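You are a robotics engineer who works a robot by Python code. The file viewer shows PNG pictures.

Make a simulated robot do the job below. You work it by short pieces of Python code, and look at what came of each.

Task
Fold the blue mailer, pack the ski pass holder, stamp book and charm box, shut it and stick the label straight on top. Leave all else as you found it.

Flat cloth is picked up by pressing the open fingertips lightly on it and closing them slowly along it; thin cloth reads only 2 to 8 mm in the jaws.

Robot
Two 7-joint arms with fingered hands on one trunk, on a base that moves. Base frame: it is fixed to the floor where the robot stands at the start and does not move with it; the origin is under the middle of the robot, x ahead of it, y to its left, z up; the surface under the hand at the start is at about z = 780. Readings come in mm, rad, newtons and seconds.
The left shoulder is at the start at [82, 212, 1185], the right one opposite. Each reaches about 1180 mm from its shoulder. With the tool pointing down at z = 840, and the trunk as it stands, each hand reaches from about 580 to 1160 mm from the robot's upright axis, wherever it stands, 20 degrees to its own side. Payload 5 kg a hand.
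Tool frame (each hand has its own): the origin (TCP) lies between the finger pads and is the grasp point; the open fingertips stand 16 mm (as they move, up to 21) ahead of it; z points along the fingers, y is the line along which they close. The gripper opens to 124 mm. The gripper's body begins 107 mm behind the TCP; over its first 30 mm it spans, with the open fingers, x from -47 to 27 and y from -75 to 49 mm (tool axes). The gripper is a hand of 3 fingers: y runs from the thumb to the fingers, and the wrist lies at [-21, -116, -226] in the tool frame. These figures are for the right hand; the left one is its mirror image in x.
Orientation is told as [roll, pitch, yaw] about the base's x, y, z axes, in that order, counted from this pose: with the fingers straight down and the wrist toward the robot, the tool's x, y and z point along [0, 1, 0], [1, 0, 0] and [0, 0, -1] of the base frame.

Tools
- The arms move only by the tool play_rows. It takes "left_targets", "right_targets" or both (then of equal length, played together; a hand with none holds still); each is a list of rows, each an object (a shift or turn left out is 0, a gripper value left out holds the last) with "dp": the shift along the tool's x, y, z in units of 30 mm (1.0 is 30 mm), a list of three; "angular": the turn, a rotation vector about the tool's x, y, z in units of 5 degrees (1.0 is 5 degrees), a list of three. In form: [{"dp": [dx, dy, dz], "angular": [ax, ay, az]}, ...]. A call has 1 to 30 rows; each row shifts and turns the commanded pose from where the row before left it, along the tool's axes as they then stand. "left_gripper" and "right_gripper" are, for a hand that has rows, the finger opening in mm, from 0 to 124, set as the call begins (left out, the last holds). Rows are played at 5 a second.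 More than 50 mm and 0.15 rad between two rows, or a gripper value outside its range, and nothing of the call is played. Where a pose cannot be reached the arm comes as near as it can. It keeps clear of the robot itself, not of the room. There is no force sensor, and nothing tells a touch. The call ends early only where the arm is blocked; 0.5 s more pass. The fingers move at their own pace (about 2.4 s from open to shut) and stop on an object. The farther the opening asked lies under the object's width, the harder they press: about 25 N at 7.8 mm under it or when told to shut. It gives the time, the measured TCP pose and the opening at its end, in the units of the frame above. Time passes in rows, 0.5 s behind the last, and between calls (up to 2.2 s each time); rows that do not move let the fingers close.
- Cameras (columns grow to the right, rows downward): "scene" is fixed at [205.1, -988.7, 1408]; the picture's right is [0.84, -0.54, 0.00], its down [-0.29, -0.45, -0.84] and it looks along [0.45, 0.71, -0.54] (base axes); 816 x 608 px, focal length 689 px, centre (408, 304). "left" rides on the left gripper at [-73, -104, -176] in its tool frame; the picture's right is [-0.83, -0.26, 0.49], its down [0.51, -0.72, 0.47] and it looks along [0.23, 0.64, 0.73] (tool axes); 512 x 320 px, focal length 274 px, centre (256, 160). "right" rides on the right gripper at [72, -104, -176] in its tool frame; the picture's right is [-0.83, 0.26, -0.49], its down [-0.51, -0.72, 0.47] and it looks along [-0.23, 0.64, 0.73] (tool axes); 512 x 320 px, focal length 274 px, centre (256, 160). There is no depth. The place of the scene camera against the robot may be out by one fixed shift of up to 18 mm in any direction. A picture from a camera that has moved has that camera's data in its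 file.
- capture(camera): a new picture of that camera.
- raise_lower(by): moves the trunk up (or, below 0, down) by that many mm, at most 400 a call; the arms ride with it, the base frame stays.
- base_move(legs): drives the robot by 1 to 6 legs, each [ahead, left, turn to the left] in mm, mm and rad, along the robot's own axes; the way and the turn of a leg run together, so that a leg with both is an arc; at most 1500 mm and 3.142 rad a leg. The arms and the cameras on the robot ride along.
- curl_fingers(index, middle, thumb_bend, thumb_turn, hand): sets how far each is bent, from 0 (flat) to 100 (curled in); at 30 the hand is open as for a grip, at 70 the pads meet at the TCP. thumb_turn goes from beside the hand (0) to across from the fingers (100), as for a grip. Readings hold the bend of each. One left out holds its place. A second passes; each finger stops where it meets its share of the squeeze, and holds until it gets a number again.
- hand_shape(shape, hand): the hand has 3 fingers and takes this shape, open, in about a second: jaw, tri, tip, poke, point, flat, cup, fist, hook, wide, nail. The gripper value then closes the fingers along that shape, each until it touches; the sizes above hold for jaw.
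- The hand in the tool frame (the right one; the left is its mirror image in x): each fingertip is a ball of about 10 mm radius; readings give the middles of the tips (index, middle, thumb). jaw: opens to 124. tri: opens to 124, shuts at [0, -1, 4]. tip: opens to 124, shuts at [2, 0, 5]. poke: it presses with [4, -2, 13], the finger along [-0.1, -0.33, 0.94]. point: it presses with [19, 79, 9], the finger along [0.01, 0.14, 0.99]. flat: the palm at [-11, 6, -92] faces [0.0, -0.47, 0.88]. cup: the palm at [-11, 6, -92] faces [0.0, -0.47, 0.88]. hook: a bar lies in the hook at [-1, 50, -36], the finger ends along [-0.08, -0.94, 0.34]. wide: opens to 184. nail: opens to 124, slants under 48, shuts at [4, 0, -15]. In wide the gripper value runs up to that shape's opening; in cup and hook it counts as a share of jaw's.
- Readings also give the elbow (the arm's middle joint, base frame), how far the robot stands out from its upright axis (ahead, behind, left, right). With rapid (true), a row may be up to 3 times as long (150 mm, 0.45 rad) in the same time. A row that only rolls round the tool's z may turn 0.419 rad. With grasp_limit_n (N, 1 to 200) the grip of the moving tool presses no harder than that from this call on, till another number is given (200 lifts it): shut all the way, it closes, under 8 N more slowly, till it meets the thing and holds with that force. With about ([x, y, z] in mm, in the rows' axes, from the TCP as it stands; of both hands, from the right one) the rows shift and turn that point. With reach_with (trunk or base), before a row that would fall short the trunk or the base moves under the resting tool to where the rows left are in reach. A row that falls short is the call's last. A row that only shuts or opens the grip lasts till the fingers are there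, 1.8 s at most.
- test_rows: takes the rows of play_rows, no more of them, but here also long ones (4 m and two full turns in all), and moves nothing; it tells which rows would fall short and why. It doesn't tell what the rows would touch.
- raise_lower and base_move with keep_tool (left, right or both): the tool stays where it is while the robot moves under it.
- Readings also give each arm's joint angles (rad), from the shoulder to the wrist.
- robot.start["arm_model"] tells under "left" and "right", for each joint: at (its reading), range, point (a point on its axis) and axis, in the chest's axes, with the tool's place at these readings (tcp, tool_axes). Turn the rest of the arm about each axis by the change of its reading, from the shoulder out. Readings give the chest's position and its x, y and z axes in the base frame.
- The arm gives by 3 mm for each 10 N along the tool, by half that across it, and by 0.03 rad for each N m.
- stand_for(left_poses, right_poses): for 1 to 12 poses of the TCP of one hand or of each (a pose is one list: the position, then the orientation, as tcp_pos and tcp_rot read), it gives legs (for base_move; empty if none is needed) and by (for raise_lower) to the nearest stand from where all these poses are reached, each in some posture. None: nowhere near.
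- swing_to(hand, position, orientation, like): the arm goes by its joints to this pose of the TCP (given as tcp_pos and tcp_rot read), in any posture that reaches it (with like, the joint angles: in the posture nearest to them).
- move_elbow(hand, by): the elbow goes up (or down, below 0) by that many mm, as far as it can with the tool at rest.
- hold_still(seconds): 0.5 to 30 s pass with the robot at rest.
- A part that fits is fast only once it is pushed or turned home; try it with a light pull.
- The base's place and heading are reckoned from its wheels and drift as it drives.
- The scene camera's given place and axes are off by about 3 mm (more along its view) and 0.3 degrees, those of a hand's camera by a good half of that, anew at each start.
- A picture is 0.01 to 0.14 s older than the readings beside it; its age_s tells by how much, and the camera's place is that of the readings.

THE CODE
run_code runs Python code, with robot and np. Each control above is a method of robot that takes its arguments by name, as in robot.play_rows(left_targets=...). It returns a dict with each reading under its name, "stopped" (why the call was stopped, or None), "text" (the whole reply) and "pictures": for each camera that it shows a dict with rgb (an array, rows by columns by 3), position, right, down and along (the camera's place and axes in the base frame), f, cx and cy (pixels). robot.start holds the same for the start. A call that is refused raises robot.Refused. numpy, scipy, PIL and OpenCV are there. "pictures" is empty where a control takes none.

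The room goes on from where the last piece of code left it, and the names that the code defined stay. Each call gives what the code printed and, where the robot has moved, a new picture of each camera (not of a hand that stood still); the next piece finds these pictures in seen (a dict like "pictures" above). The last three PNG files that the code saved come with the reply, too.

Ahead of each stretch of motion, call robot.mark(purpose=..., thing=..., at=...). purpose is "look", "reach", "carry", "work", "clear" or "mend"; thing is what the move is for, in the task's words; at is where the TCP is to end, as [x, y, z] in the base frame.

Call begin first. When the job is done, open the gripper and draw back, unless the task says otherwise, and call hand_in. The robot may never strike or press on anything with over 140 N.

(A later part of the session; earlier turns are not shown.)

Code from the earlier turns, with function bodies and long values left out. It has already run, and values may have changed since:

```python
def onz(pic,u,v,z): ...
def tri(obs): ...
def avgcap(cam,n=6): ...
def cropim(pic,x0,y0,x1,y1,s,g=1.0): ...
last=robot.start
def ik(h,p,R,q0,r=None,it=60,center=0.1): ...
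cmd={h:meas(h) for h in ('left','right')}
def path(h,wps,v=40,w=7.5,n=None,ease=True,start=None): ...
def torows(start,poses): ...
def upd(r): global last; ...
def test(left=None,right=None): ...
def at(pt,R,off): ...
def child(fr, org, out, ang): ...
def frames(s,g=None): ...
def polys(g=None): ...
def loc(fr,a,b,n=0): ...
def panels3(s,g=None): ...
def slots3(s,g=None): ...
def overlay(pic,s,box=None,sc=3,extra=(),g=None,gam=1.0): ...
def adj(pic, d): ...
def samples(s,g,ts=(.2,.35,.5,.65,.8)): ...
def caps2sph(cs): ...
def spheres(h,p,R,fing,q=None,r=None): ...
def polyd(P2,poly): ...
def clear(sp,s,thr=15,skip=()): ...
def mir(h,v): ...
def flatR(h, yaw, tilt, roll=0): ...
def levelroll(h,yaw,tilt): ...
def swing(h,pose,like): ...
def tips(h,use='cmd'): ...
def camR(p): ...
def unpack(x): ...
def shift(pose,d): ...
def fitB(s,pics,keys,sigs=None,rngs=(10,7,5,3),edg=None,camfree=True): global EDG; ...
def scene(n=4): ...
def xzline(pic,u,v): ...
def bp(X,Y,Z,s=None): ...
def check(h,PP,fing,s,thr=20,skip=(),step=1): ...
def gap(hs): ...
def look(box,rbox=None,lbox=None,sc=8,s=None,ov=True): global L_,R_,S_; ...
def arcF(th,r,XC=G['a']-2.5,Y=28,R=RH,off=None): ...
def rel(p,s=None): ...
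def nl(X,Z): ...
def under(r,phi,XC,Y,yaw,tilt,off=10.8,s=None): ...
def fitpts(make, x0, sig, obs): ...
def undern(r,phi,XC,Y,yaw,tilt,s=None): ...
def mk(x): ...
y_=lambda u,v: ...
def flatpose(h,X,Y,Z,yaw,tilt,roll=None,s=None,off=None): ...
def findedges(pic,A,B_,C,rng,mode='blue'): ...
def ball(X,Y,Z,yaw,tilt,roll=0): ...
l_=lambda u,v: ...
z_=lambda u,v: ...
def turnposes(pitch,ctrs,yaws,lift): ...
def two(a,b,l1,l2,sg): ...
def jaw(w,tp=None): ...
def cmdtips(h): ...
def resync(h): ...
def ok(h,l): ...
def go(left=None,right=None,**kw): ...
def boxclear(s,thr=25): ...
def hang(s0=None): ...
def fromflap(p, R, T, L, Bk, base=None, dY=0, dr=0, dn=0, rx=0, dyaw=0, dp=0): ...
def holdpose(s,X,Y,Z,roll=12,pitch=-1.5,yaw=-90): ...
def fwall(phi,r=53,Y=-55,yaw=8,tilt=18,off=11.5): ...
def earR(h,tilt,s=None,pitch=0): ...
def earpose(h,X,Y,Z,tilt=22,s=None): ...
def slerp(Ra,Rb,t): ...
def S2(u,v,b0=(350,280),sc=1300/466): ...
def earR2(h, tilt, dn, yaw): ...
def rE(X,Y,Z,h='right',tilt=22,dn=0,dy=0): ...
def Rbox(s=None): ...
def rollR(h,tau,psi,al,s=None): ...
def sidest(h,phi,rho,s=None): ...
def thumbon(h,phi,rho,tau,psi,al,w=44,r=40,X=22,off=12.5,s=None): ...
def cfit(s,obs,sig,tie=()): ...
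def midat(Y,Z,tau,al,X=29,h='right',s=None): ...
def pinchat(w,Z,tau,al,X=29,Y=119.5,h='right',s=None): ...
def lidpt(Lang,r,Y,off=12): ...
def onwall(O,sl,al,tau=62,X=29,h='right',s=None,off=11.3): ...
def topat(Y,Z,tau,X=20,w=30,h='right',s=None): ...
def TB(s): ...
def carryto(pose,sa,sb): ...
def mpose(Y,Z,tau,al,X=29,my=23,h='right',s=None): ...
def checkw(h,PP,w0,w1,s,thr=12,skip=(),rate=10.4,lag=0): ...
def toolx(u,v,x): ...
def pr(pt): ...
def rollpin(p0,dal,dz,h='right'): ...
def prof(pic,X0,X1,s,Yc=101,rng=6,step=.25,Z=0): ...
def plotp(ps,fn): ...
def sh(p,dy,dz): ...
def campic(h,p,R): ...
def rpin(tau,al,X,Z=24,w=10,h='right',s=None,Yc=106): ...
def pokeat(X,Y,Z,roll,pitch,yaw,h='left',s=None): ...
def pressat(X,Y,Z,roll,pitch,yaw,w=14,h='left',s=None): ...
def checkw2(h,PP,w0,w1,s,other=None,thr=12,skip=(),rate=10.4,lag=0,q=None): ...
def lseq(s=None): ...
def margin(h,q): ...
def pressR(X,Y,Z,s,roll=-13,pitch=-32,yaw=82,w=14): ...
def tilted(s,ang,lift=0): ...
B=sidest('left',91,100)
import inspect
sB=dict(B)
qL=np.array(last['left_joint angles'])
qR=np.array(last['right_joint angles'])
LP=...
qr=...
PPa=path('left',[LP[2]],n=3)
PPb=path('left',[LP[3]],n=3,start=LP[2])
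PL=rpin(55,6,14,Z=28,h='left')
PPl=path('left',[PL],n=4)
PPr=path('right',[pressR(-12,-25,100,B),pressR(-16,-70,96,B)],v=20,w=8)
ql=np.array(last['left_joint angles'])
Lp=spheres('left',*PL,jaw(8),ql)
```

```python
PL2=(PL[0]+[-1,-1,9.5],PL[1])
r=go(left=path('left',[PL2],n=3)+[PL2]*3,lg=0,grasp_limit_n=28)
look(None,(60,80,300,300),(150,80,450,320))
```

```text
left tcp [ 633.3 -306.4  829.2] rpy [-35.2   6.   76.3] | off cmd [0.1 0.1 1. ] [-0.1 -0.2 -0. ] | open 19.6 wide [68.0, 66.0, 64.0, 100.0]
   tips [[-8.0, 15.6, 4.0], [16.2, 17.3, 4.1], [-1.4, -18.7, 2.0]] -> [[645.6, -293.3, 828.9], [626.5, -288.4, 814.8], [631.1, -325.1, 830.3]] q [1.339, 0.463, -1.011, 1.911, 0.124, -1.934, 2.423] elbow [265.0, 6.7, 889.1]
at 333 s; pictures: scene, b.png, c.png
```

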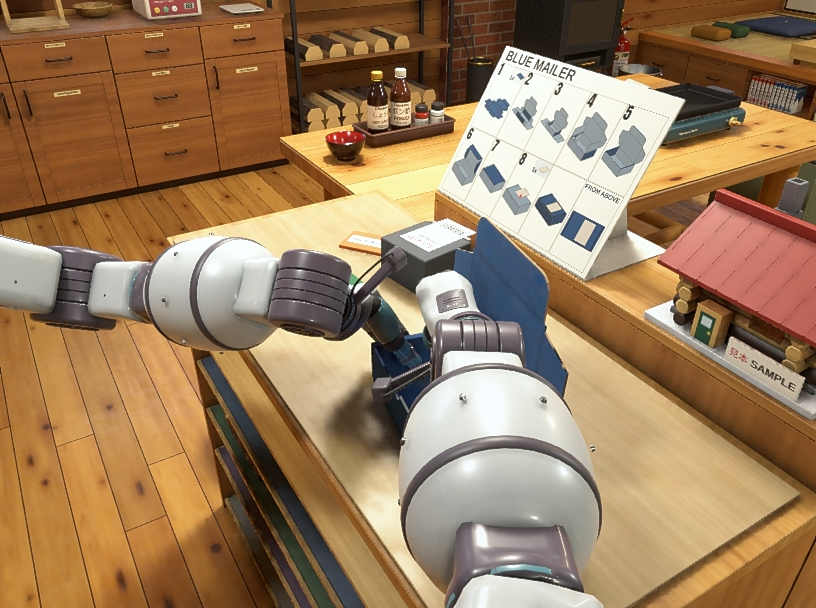

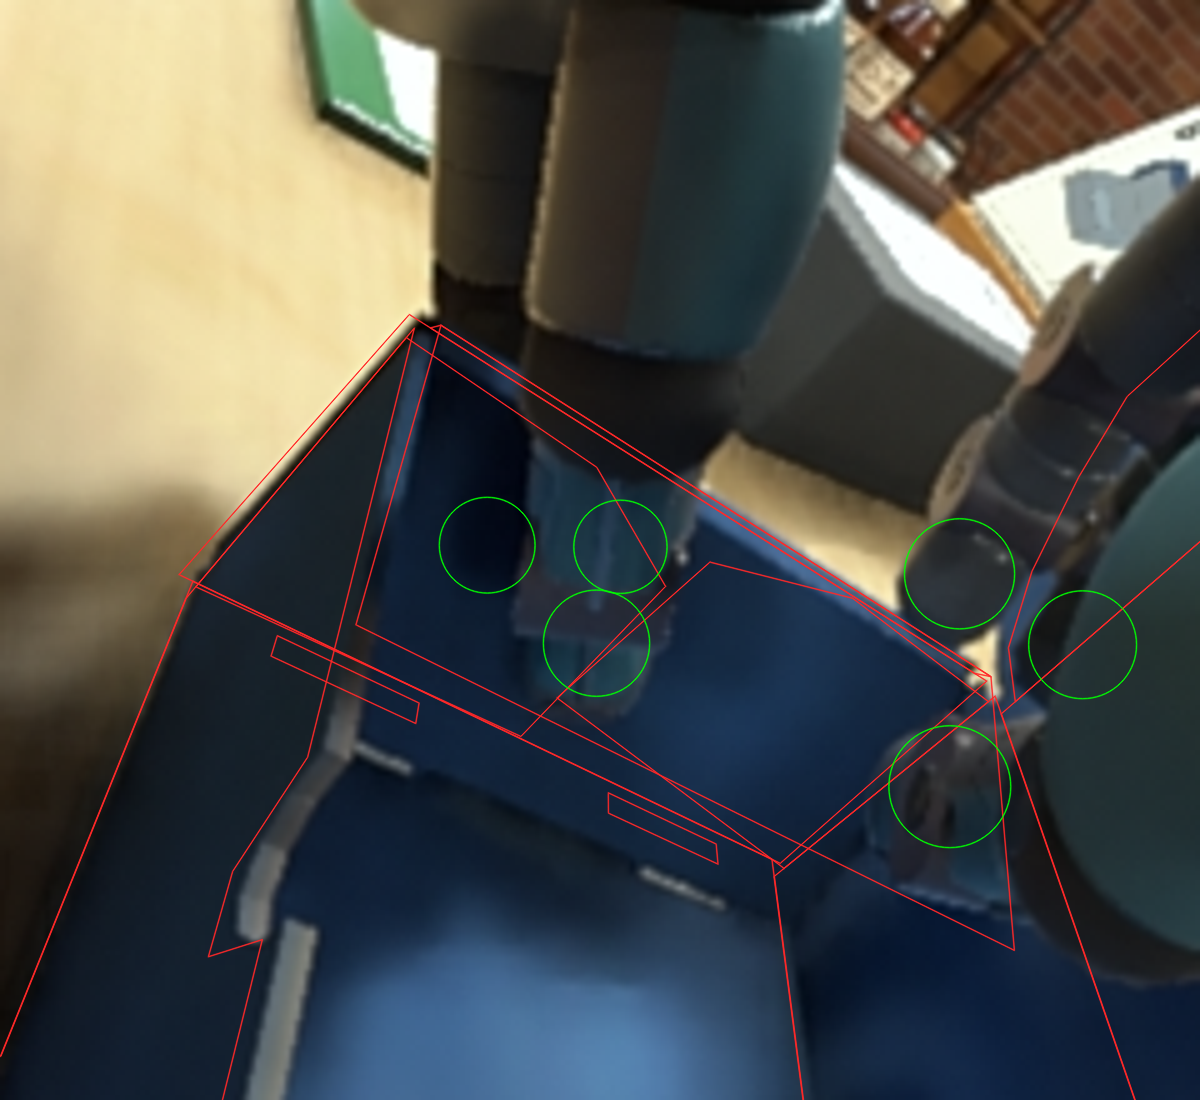

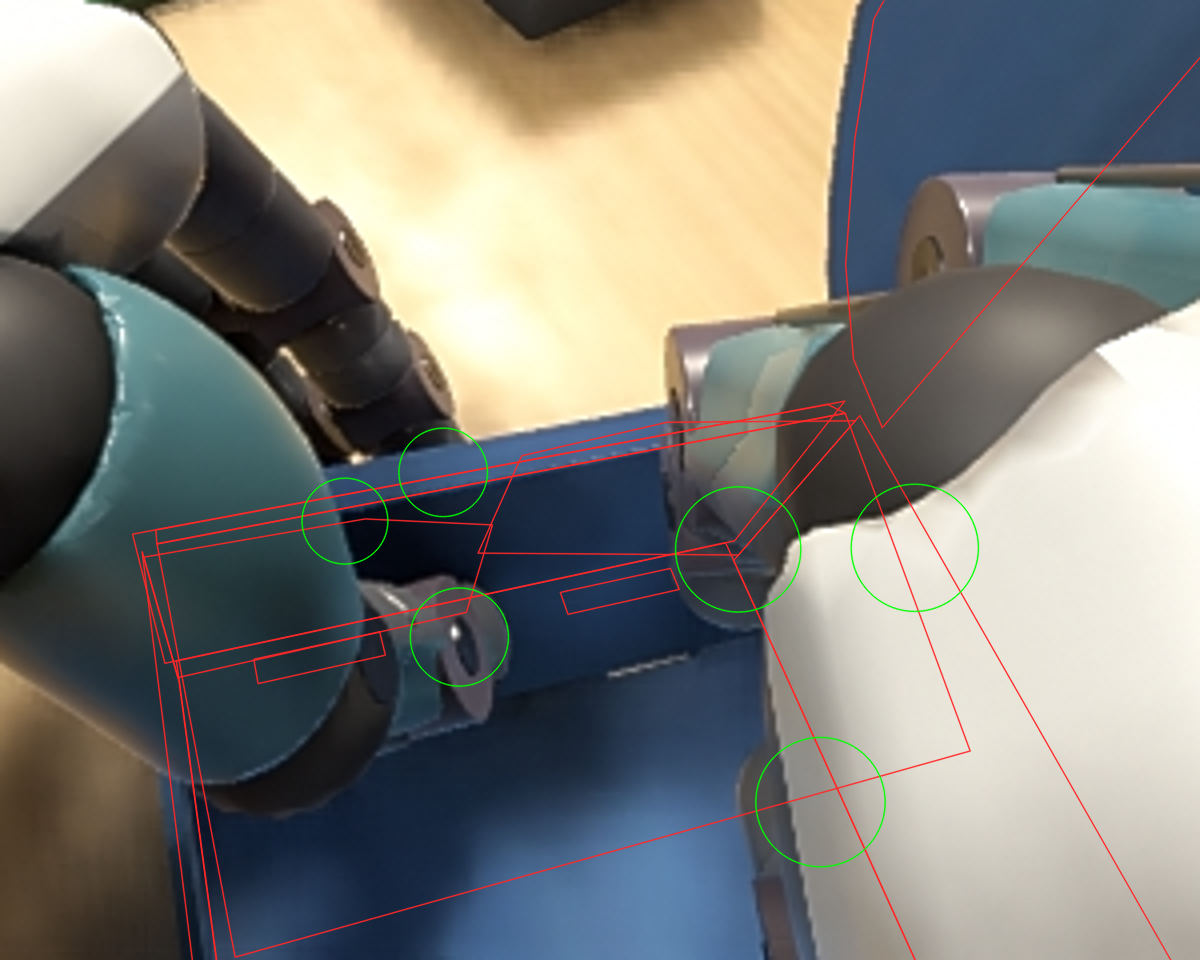

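```python
for t in tips('left','meas'):print(rel(t).round(1))
Pa=pinchat(25,15,57,2,X=26,Y=121.5,h='left');Pb=pinchat(8,16,57,3,X=26,Y=120,h='left')
for P_,w in ((Pa,25),(Pb,8)):
    tp=np.array([[-8.5,w/2+10,4.5],[16,w/2+10,5],[0,-w/2-10.5,3]])@P_[1].T+P_[0]
    q,e=ik('left',*P_,np.array(last['left_joint angles']),center=0.0,it=40)
    print([rel(t).round(1).tolist() for t in tp],q.round(2),e)
    sp=spheres('left',*P_,jaw(w),q);print(clear(sp,sB,10,('O-','R-','I-','FE-','BE-')),gap([sp,spheres('right',*cmd['right'],jaw(14),np.array(last['right_joint angles']))]))
test(left=path('left',[Pa,Pb],n=6))
```

```text
[   7.5 -120.8   40.6]
[  27.2 -121.    26.5]
[ 14.1 -86.5  42. ]
[[6.1, -122.0, 28.4], [26.4, -121.5, 14.6], [14.0, -76.4, 26.6]] [ 1.4  0.4 -1.1  1.9  0.1 -2.   2.4] 1.1627623240081614e-13
{('middle', 'base'): 9.7, ('middle', 'mat'): 5.6} (17.0, 'cam', 'wrist')
[[6.1, -120.7, 29.4], [26.4, -120.0, 15.6], [14.0, -92.1, 27.5]] [ 1.4  0.5 -1.   1.9  0.1 -2.   2.4] 1.675764449684857e-14
{('middle', 'base'): 9.6, ('middle', 'mat'): 6.6} (22.0, 'cam', 'palm')
left 6 every row is in reach
left fingertips at the last pose, as now bent (base frame): [[647.0, -292.0, 818.0], [627.0, -287.0, 805.0], [632.0, -323.0, 818.0]]
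at 333 s; pictures: scene
```

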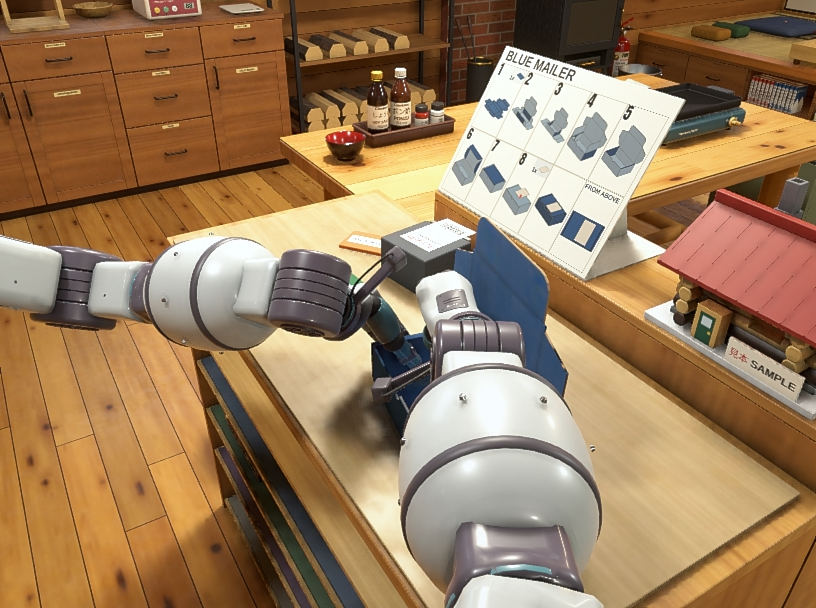

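```python
Pa0=(cmd['left'][0]+Rbox()@np.array([0,2,0]),cmd['left'][1])
go(left=[Pa0]+path('left',[Pa],n=4,start=Pa0),lg=26)
for t in tips('left','meas'):print(rel(t).round(1))
look(None,(60,80,300,300),(150,80,450,320))
```

```text
left tcp [ 632.6 -312.   817.3] rpy [-33.1   2.3  76.4] | off cmd [-0.   0.1  0.7] [-0.4  0.   0.1] | open 27.9 wide [65.0, 63.0, 60.0, 100.0]
   tips [[-7.7, 19.3, 3.8], [17.0, 20.6, 3.1], [-1.4, -22.1, 3.0]] -> [[645.4, -295.2, 817.5], [625.1, -289.5, 804.6], [630.1, -334.2, 816.5]] q [1.363, 0.44, -1.065, 1.876, 0.099, -1.97, 2.409] elbow [276.6, 0.4, 895.2]
[   7.2 -118.9   29.2]
[  28.3 -119.6   16.3]
[ 12.9 -77.4  28.2]
at 335 s; pictures: scene, left, b.png, c.png
```

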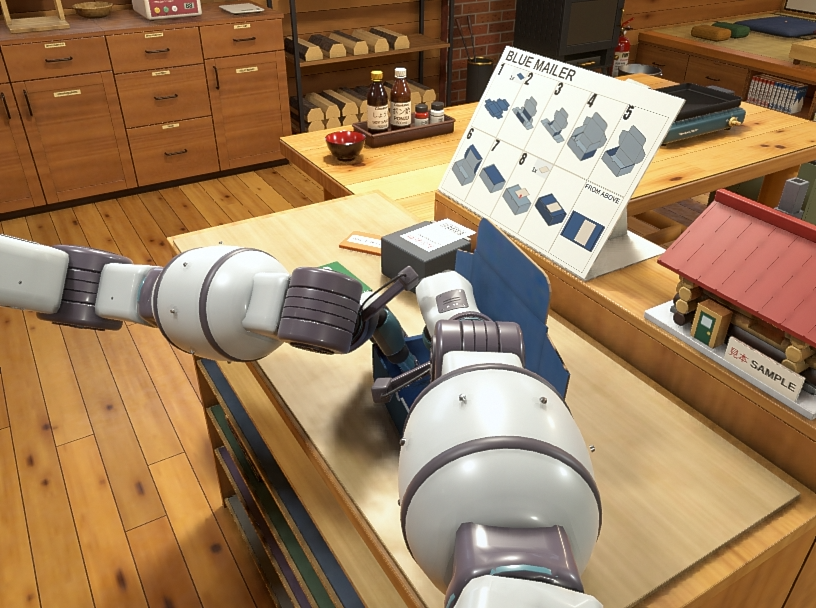

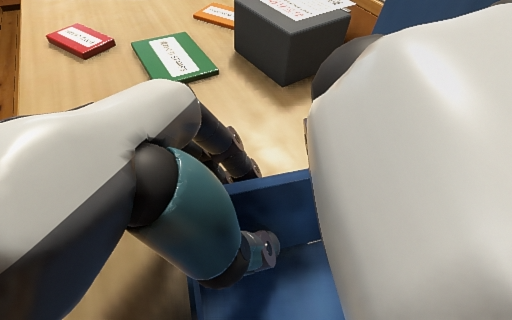

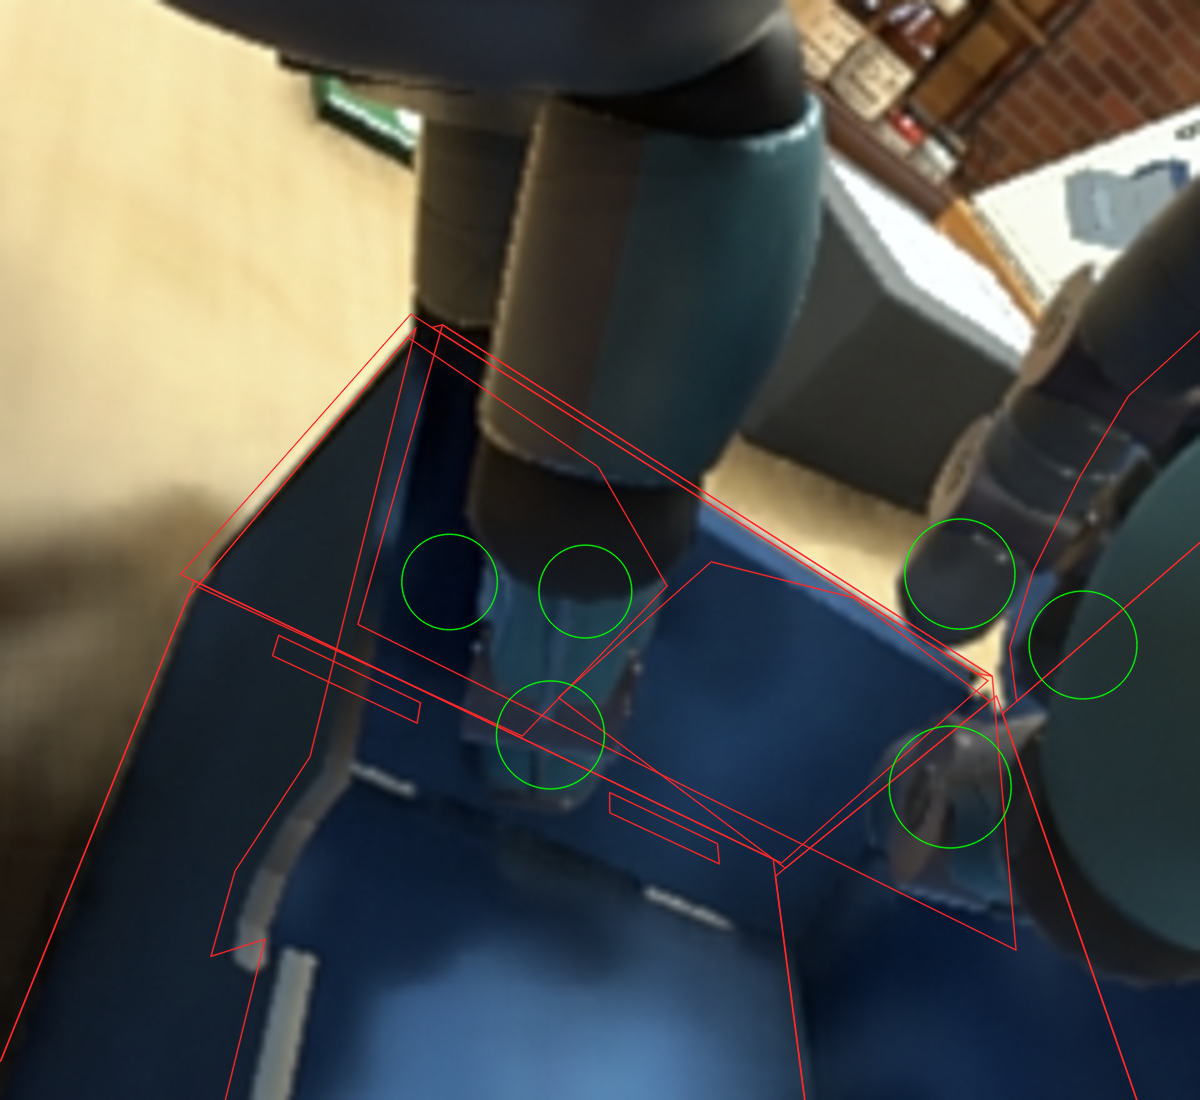

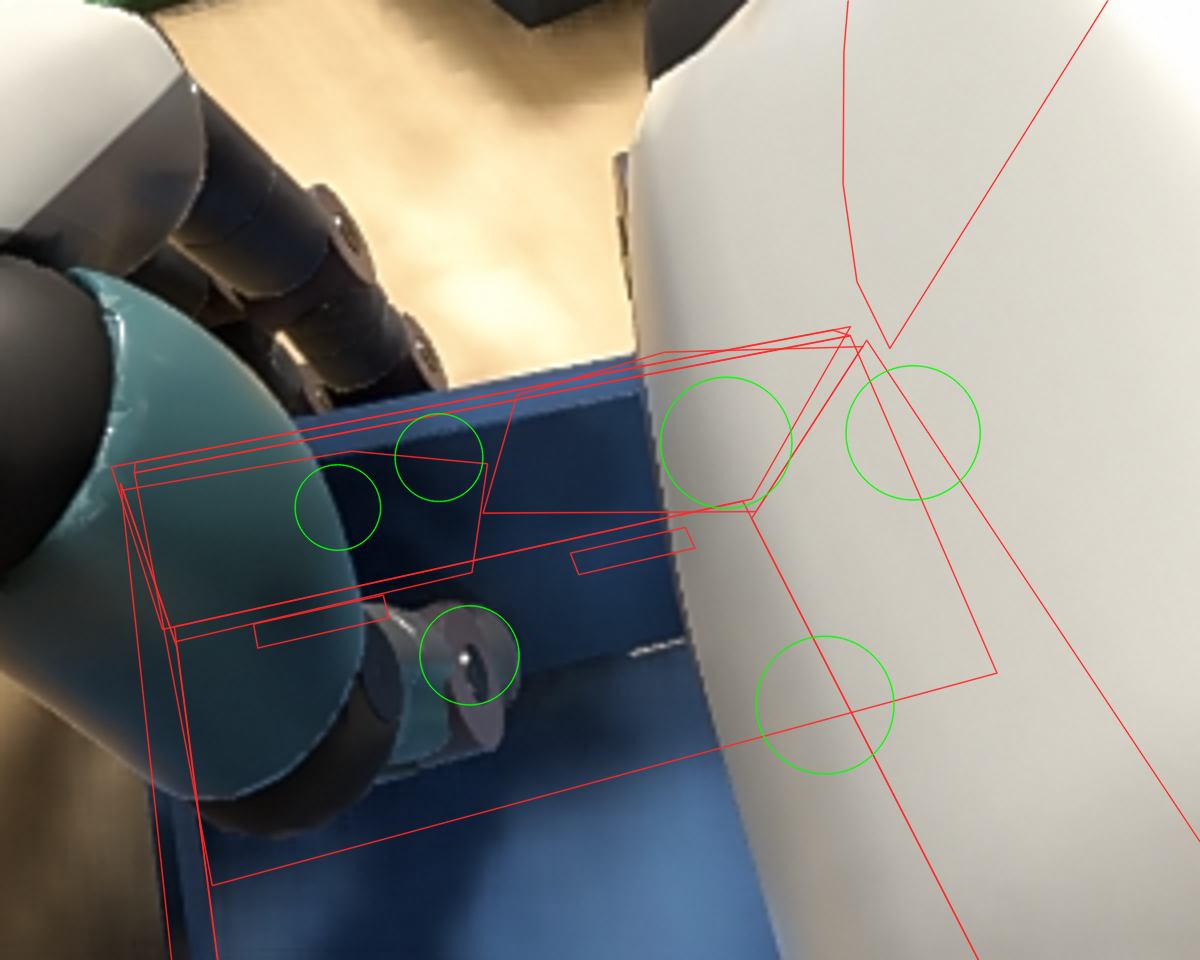

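```python
Pb=pinchat(8,17,57,4,X=26,Y=119,h='left')
go(left=path('left',[Pb],n=4)+[Pb]*2,lg=0,grasp_limit_n=40)
for t in tips('left','meas'):print(rel(t).round(1))
look(None,(60,80,300,300),(150,80,450,320))
```

```text
left tcp [ 633.9 -306.5  820.7] rpy [-33.    3.9  76.3] | off cmd [-0.2 -0.7  1.9] [ 0.1 -0.  -0.1] | open 19.9 wide [66.0, 65.0, 63.0, 100.0]
   tips [[-7.8, 16.6, 4.1], [16.1, 17.8, 5.1], [-1.1, -17.8, 3.0]] -> [[646.4, -292.4, 820.4], [627.5, -287.6, 806.5], [632.1, -324.5, 820.0]] q [1.354, 0.45, -1.037, 1.883, 0.122, -1.955, 2.403] elbow [271.8, 6.7, 893.1]
[   6.9 -121.8   32.1]
[  26.4 -122.1   18.2]
[ 13.2 -87.3  31.7]
at 336 s; pictures: scene, left, b.png, c.png
```

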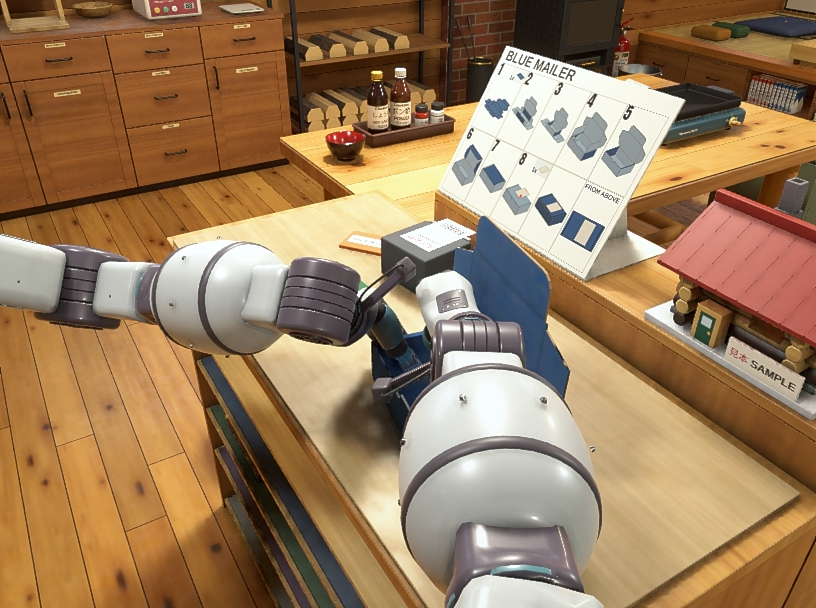

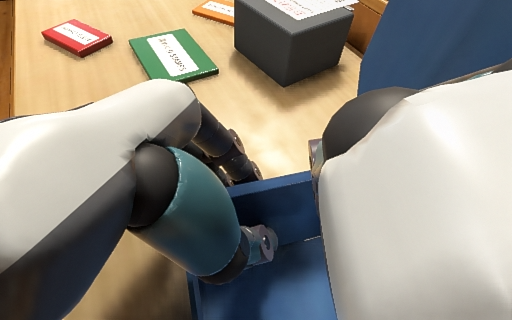

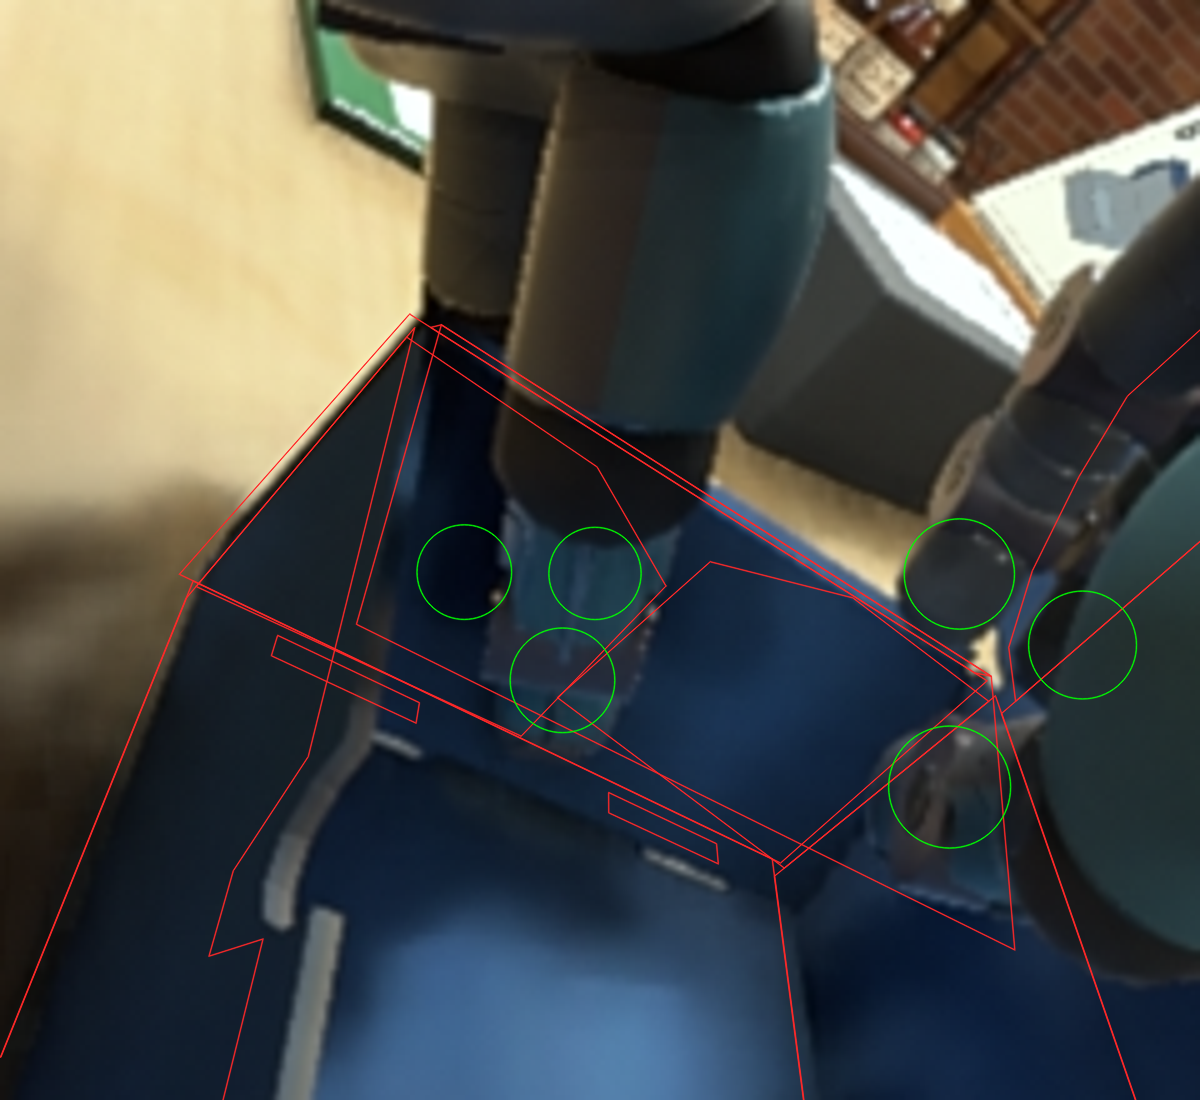

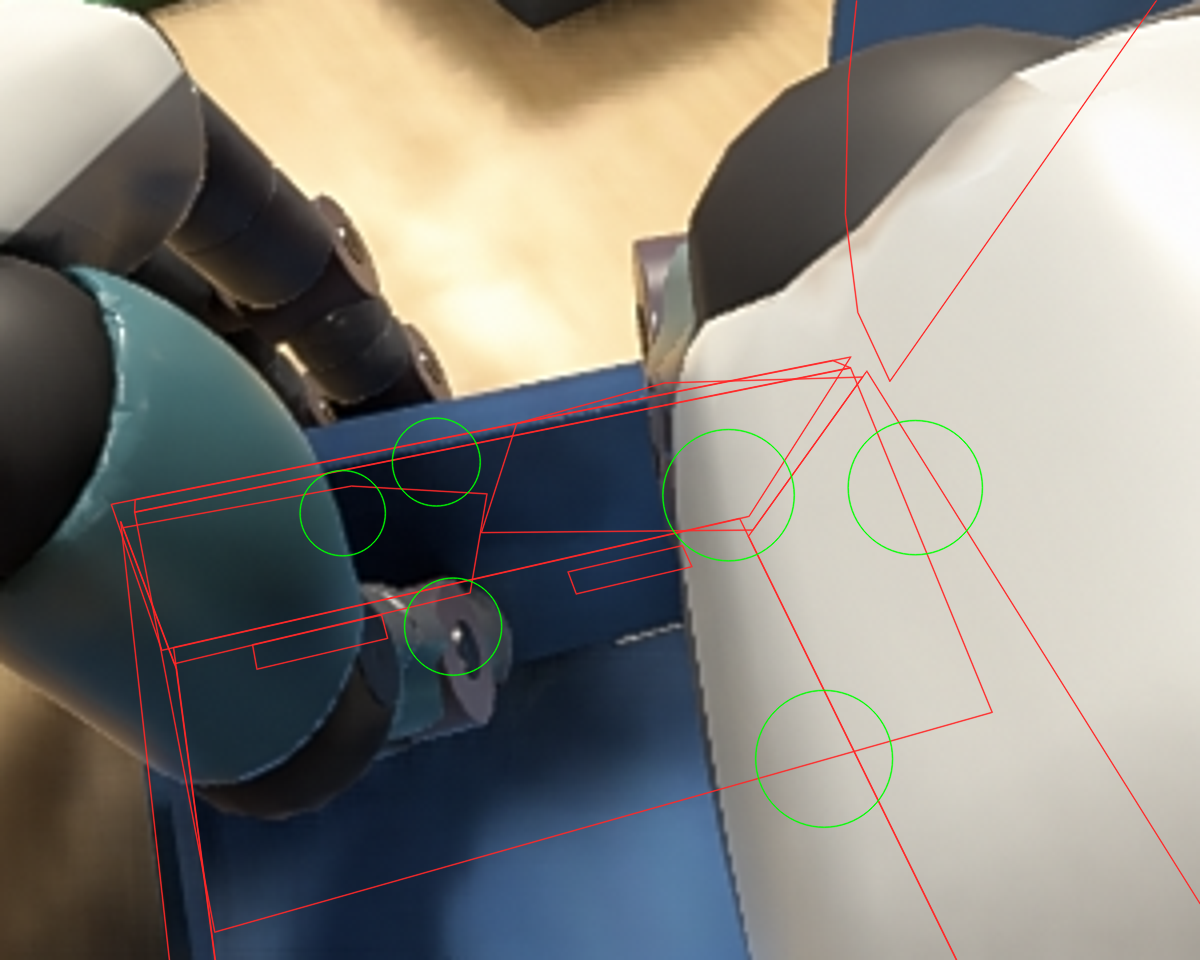

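```python
R_=avgcap('right',6);L_=avgcap('left',6);S_=scene()
cropim(R_,90,130,270,320,6,0.55).save('a.png')
cropim(L_,170,150,340,320,7,0.55).save('b.png')
cropim(S_,350,200,590,450,5,0.7).save('c.png')
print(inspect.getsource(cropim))
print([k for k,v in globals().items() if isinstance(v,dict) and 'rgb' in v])
```

```text
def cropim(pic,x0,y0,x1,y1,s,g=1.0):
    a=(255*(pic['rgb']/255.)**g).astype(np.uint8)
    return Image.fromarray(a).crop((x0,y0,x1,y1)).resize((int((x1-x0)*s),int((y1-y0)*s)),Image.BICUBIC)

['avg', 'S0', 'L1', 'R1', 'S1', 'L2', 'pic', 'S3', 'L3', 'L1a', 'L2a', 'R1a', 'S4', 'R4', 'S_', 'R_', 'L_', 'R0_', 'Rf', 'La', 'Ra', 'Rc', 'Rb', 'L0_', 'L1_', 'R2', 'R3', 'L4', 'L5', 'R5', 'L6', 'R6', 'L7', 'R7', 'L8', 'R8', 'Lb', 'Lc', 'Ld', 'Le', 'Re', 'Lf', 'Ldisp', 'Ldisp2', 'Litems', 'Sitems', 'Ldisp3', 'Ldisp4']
at 336 s; pictures: a.png, b.png, c.png
```

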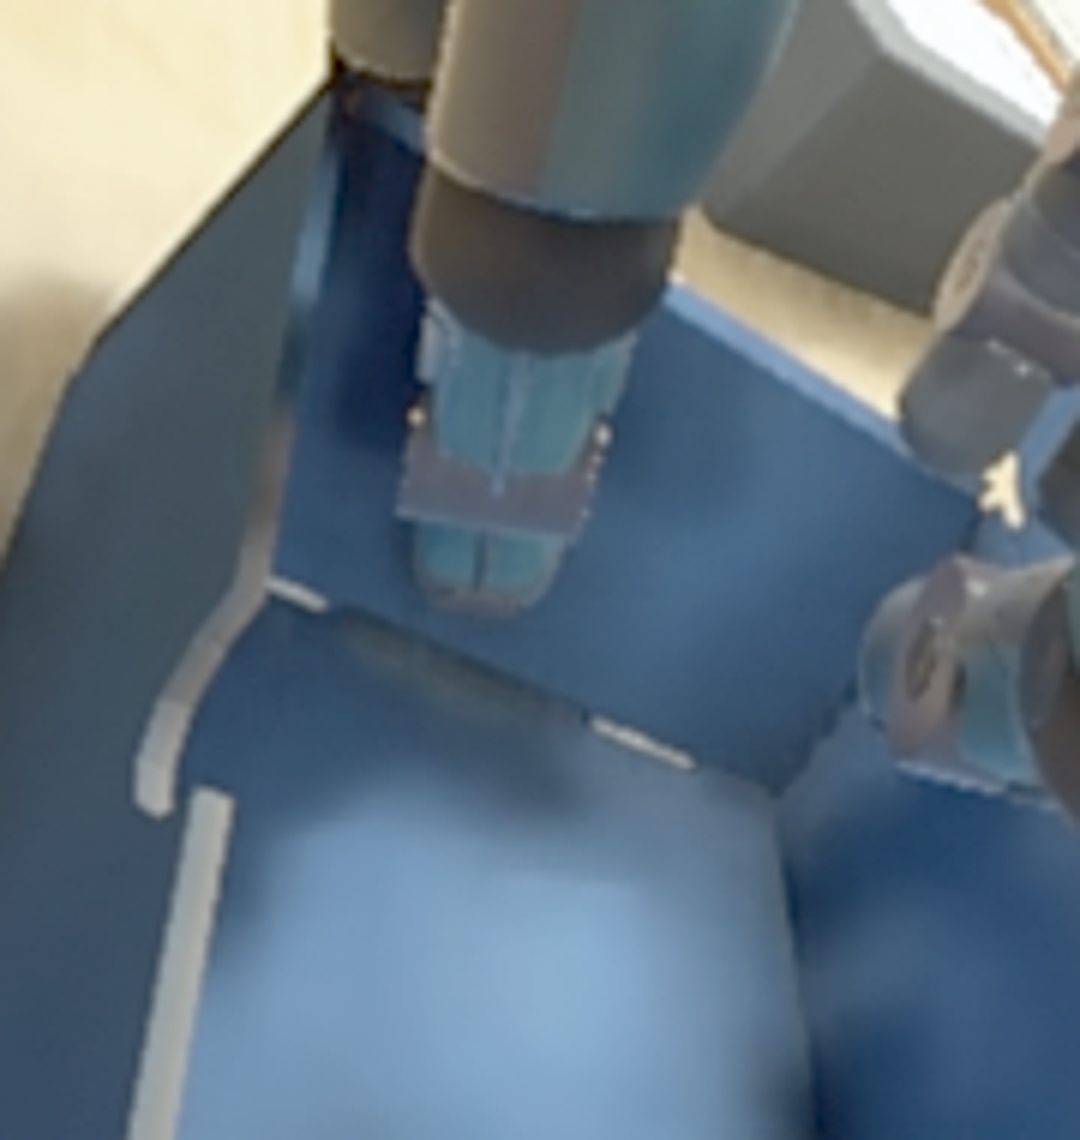

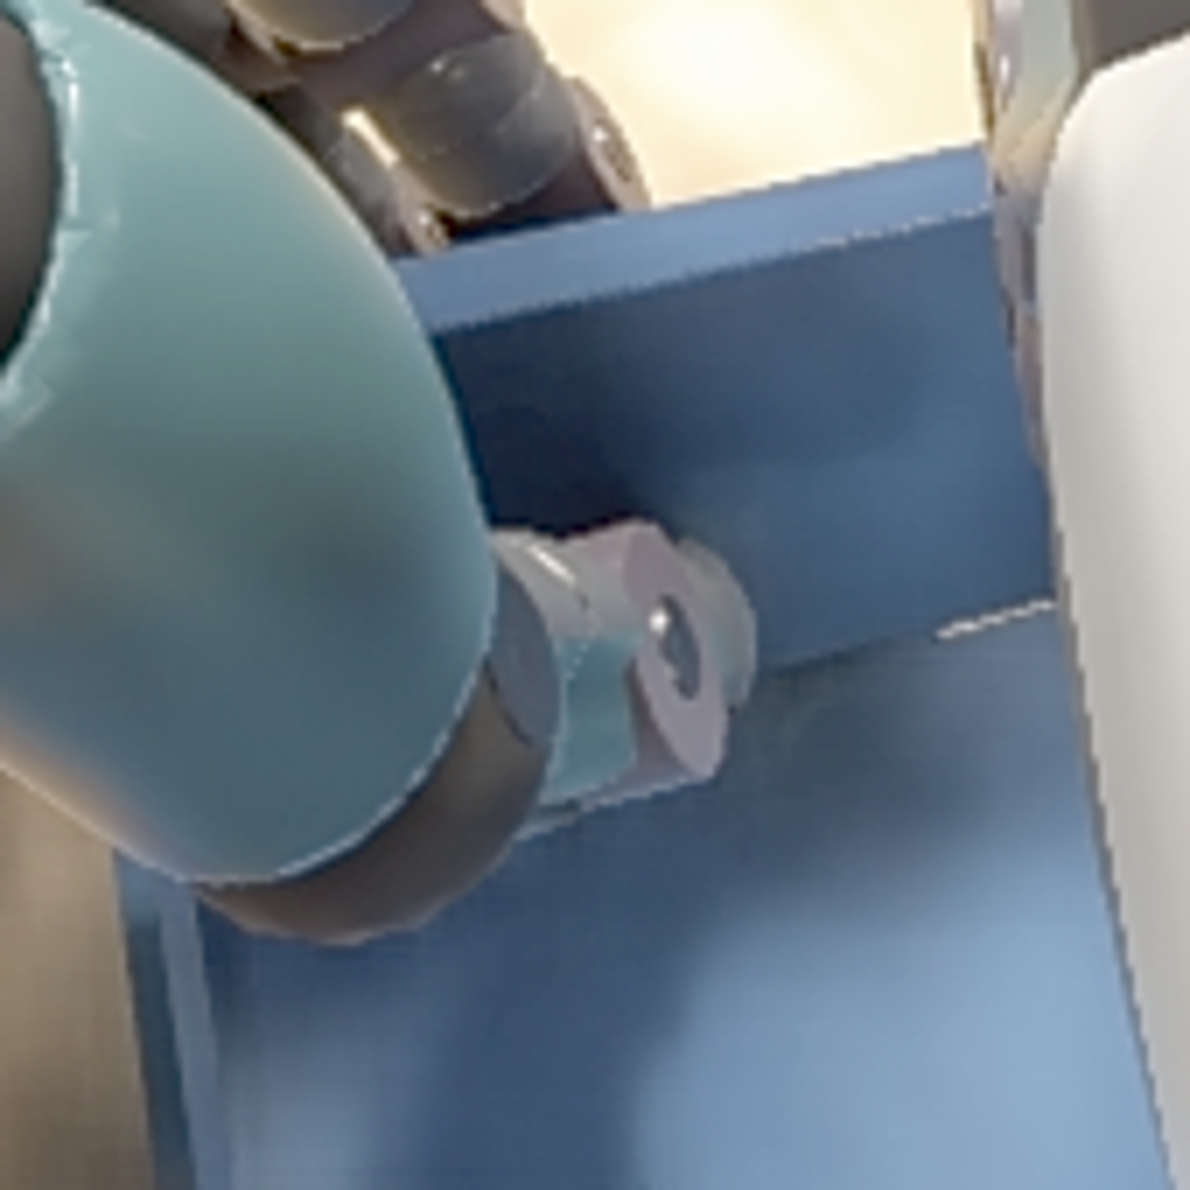

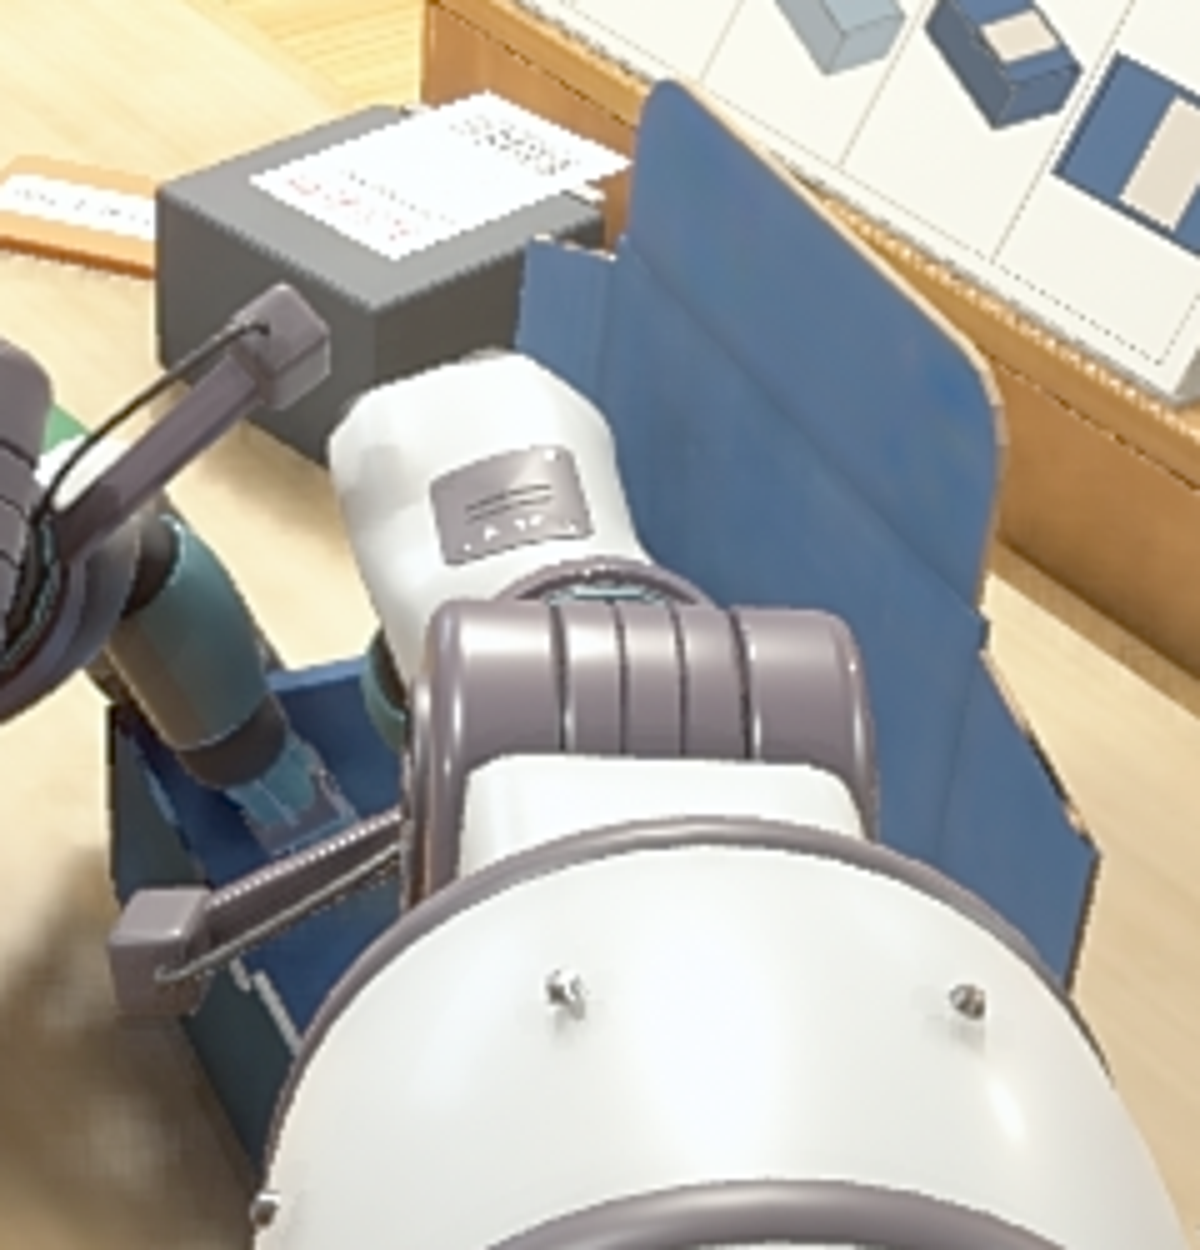

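```python
s1=dict(B);s1.update({'R-':90,'I-':72,'O-':90,'BE-':90})
cropim(S_,350,200,590,450,5,0.7).save('c.png')
overlay(S_,s1,(350,200,590,450),5,[],gam=.7).save('a.png')
overlay(R_,s1,(40,130,270,320),5,[],gam=.6).save('b.png')
overlay(L_,s1,(170,0,512,320),3.5,[],gam=.6).save('c.png')
for nm,p in (('L',L_),('R',R_),('S',S_)):print(nm,rel(p['position']).round(0))
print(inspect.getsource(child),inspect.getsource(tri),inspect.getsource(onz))
```

```text
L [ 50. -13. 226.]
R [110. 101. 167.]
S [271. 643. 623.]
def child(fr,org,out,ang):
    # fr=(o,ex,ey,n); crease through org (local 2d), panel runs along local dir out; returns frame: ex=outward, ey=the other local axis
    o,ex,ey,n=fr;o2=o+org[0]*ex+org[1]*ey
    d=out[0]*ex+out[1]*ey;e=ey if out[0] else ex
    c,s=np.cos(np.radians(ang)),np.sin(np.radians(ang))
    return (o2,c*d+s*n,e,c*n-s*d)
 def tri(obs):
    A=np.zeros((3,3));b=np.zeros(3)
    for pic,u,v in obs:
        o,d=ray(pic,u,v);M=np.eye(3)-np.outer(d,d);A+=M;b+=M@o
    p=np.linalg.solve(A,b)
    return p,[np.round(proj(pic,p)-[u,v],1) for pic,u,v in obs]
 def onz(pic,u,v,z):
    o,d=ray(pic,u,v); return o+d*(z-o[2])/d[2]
at 336 s; pictures: a.png, b.png, c.png
```

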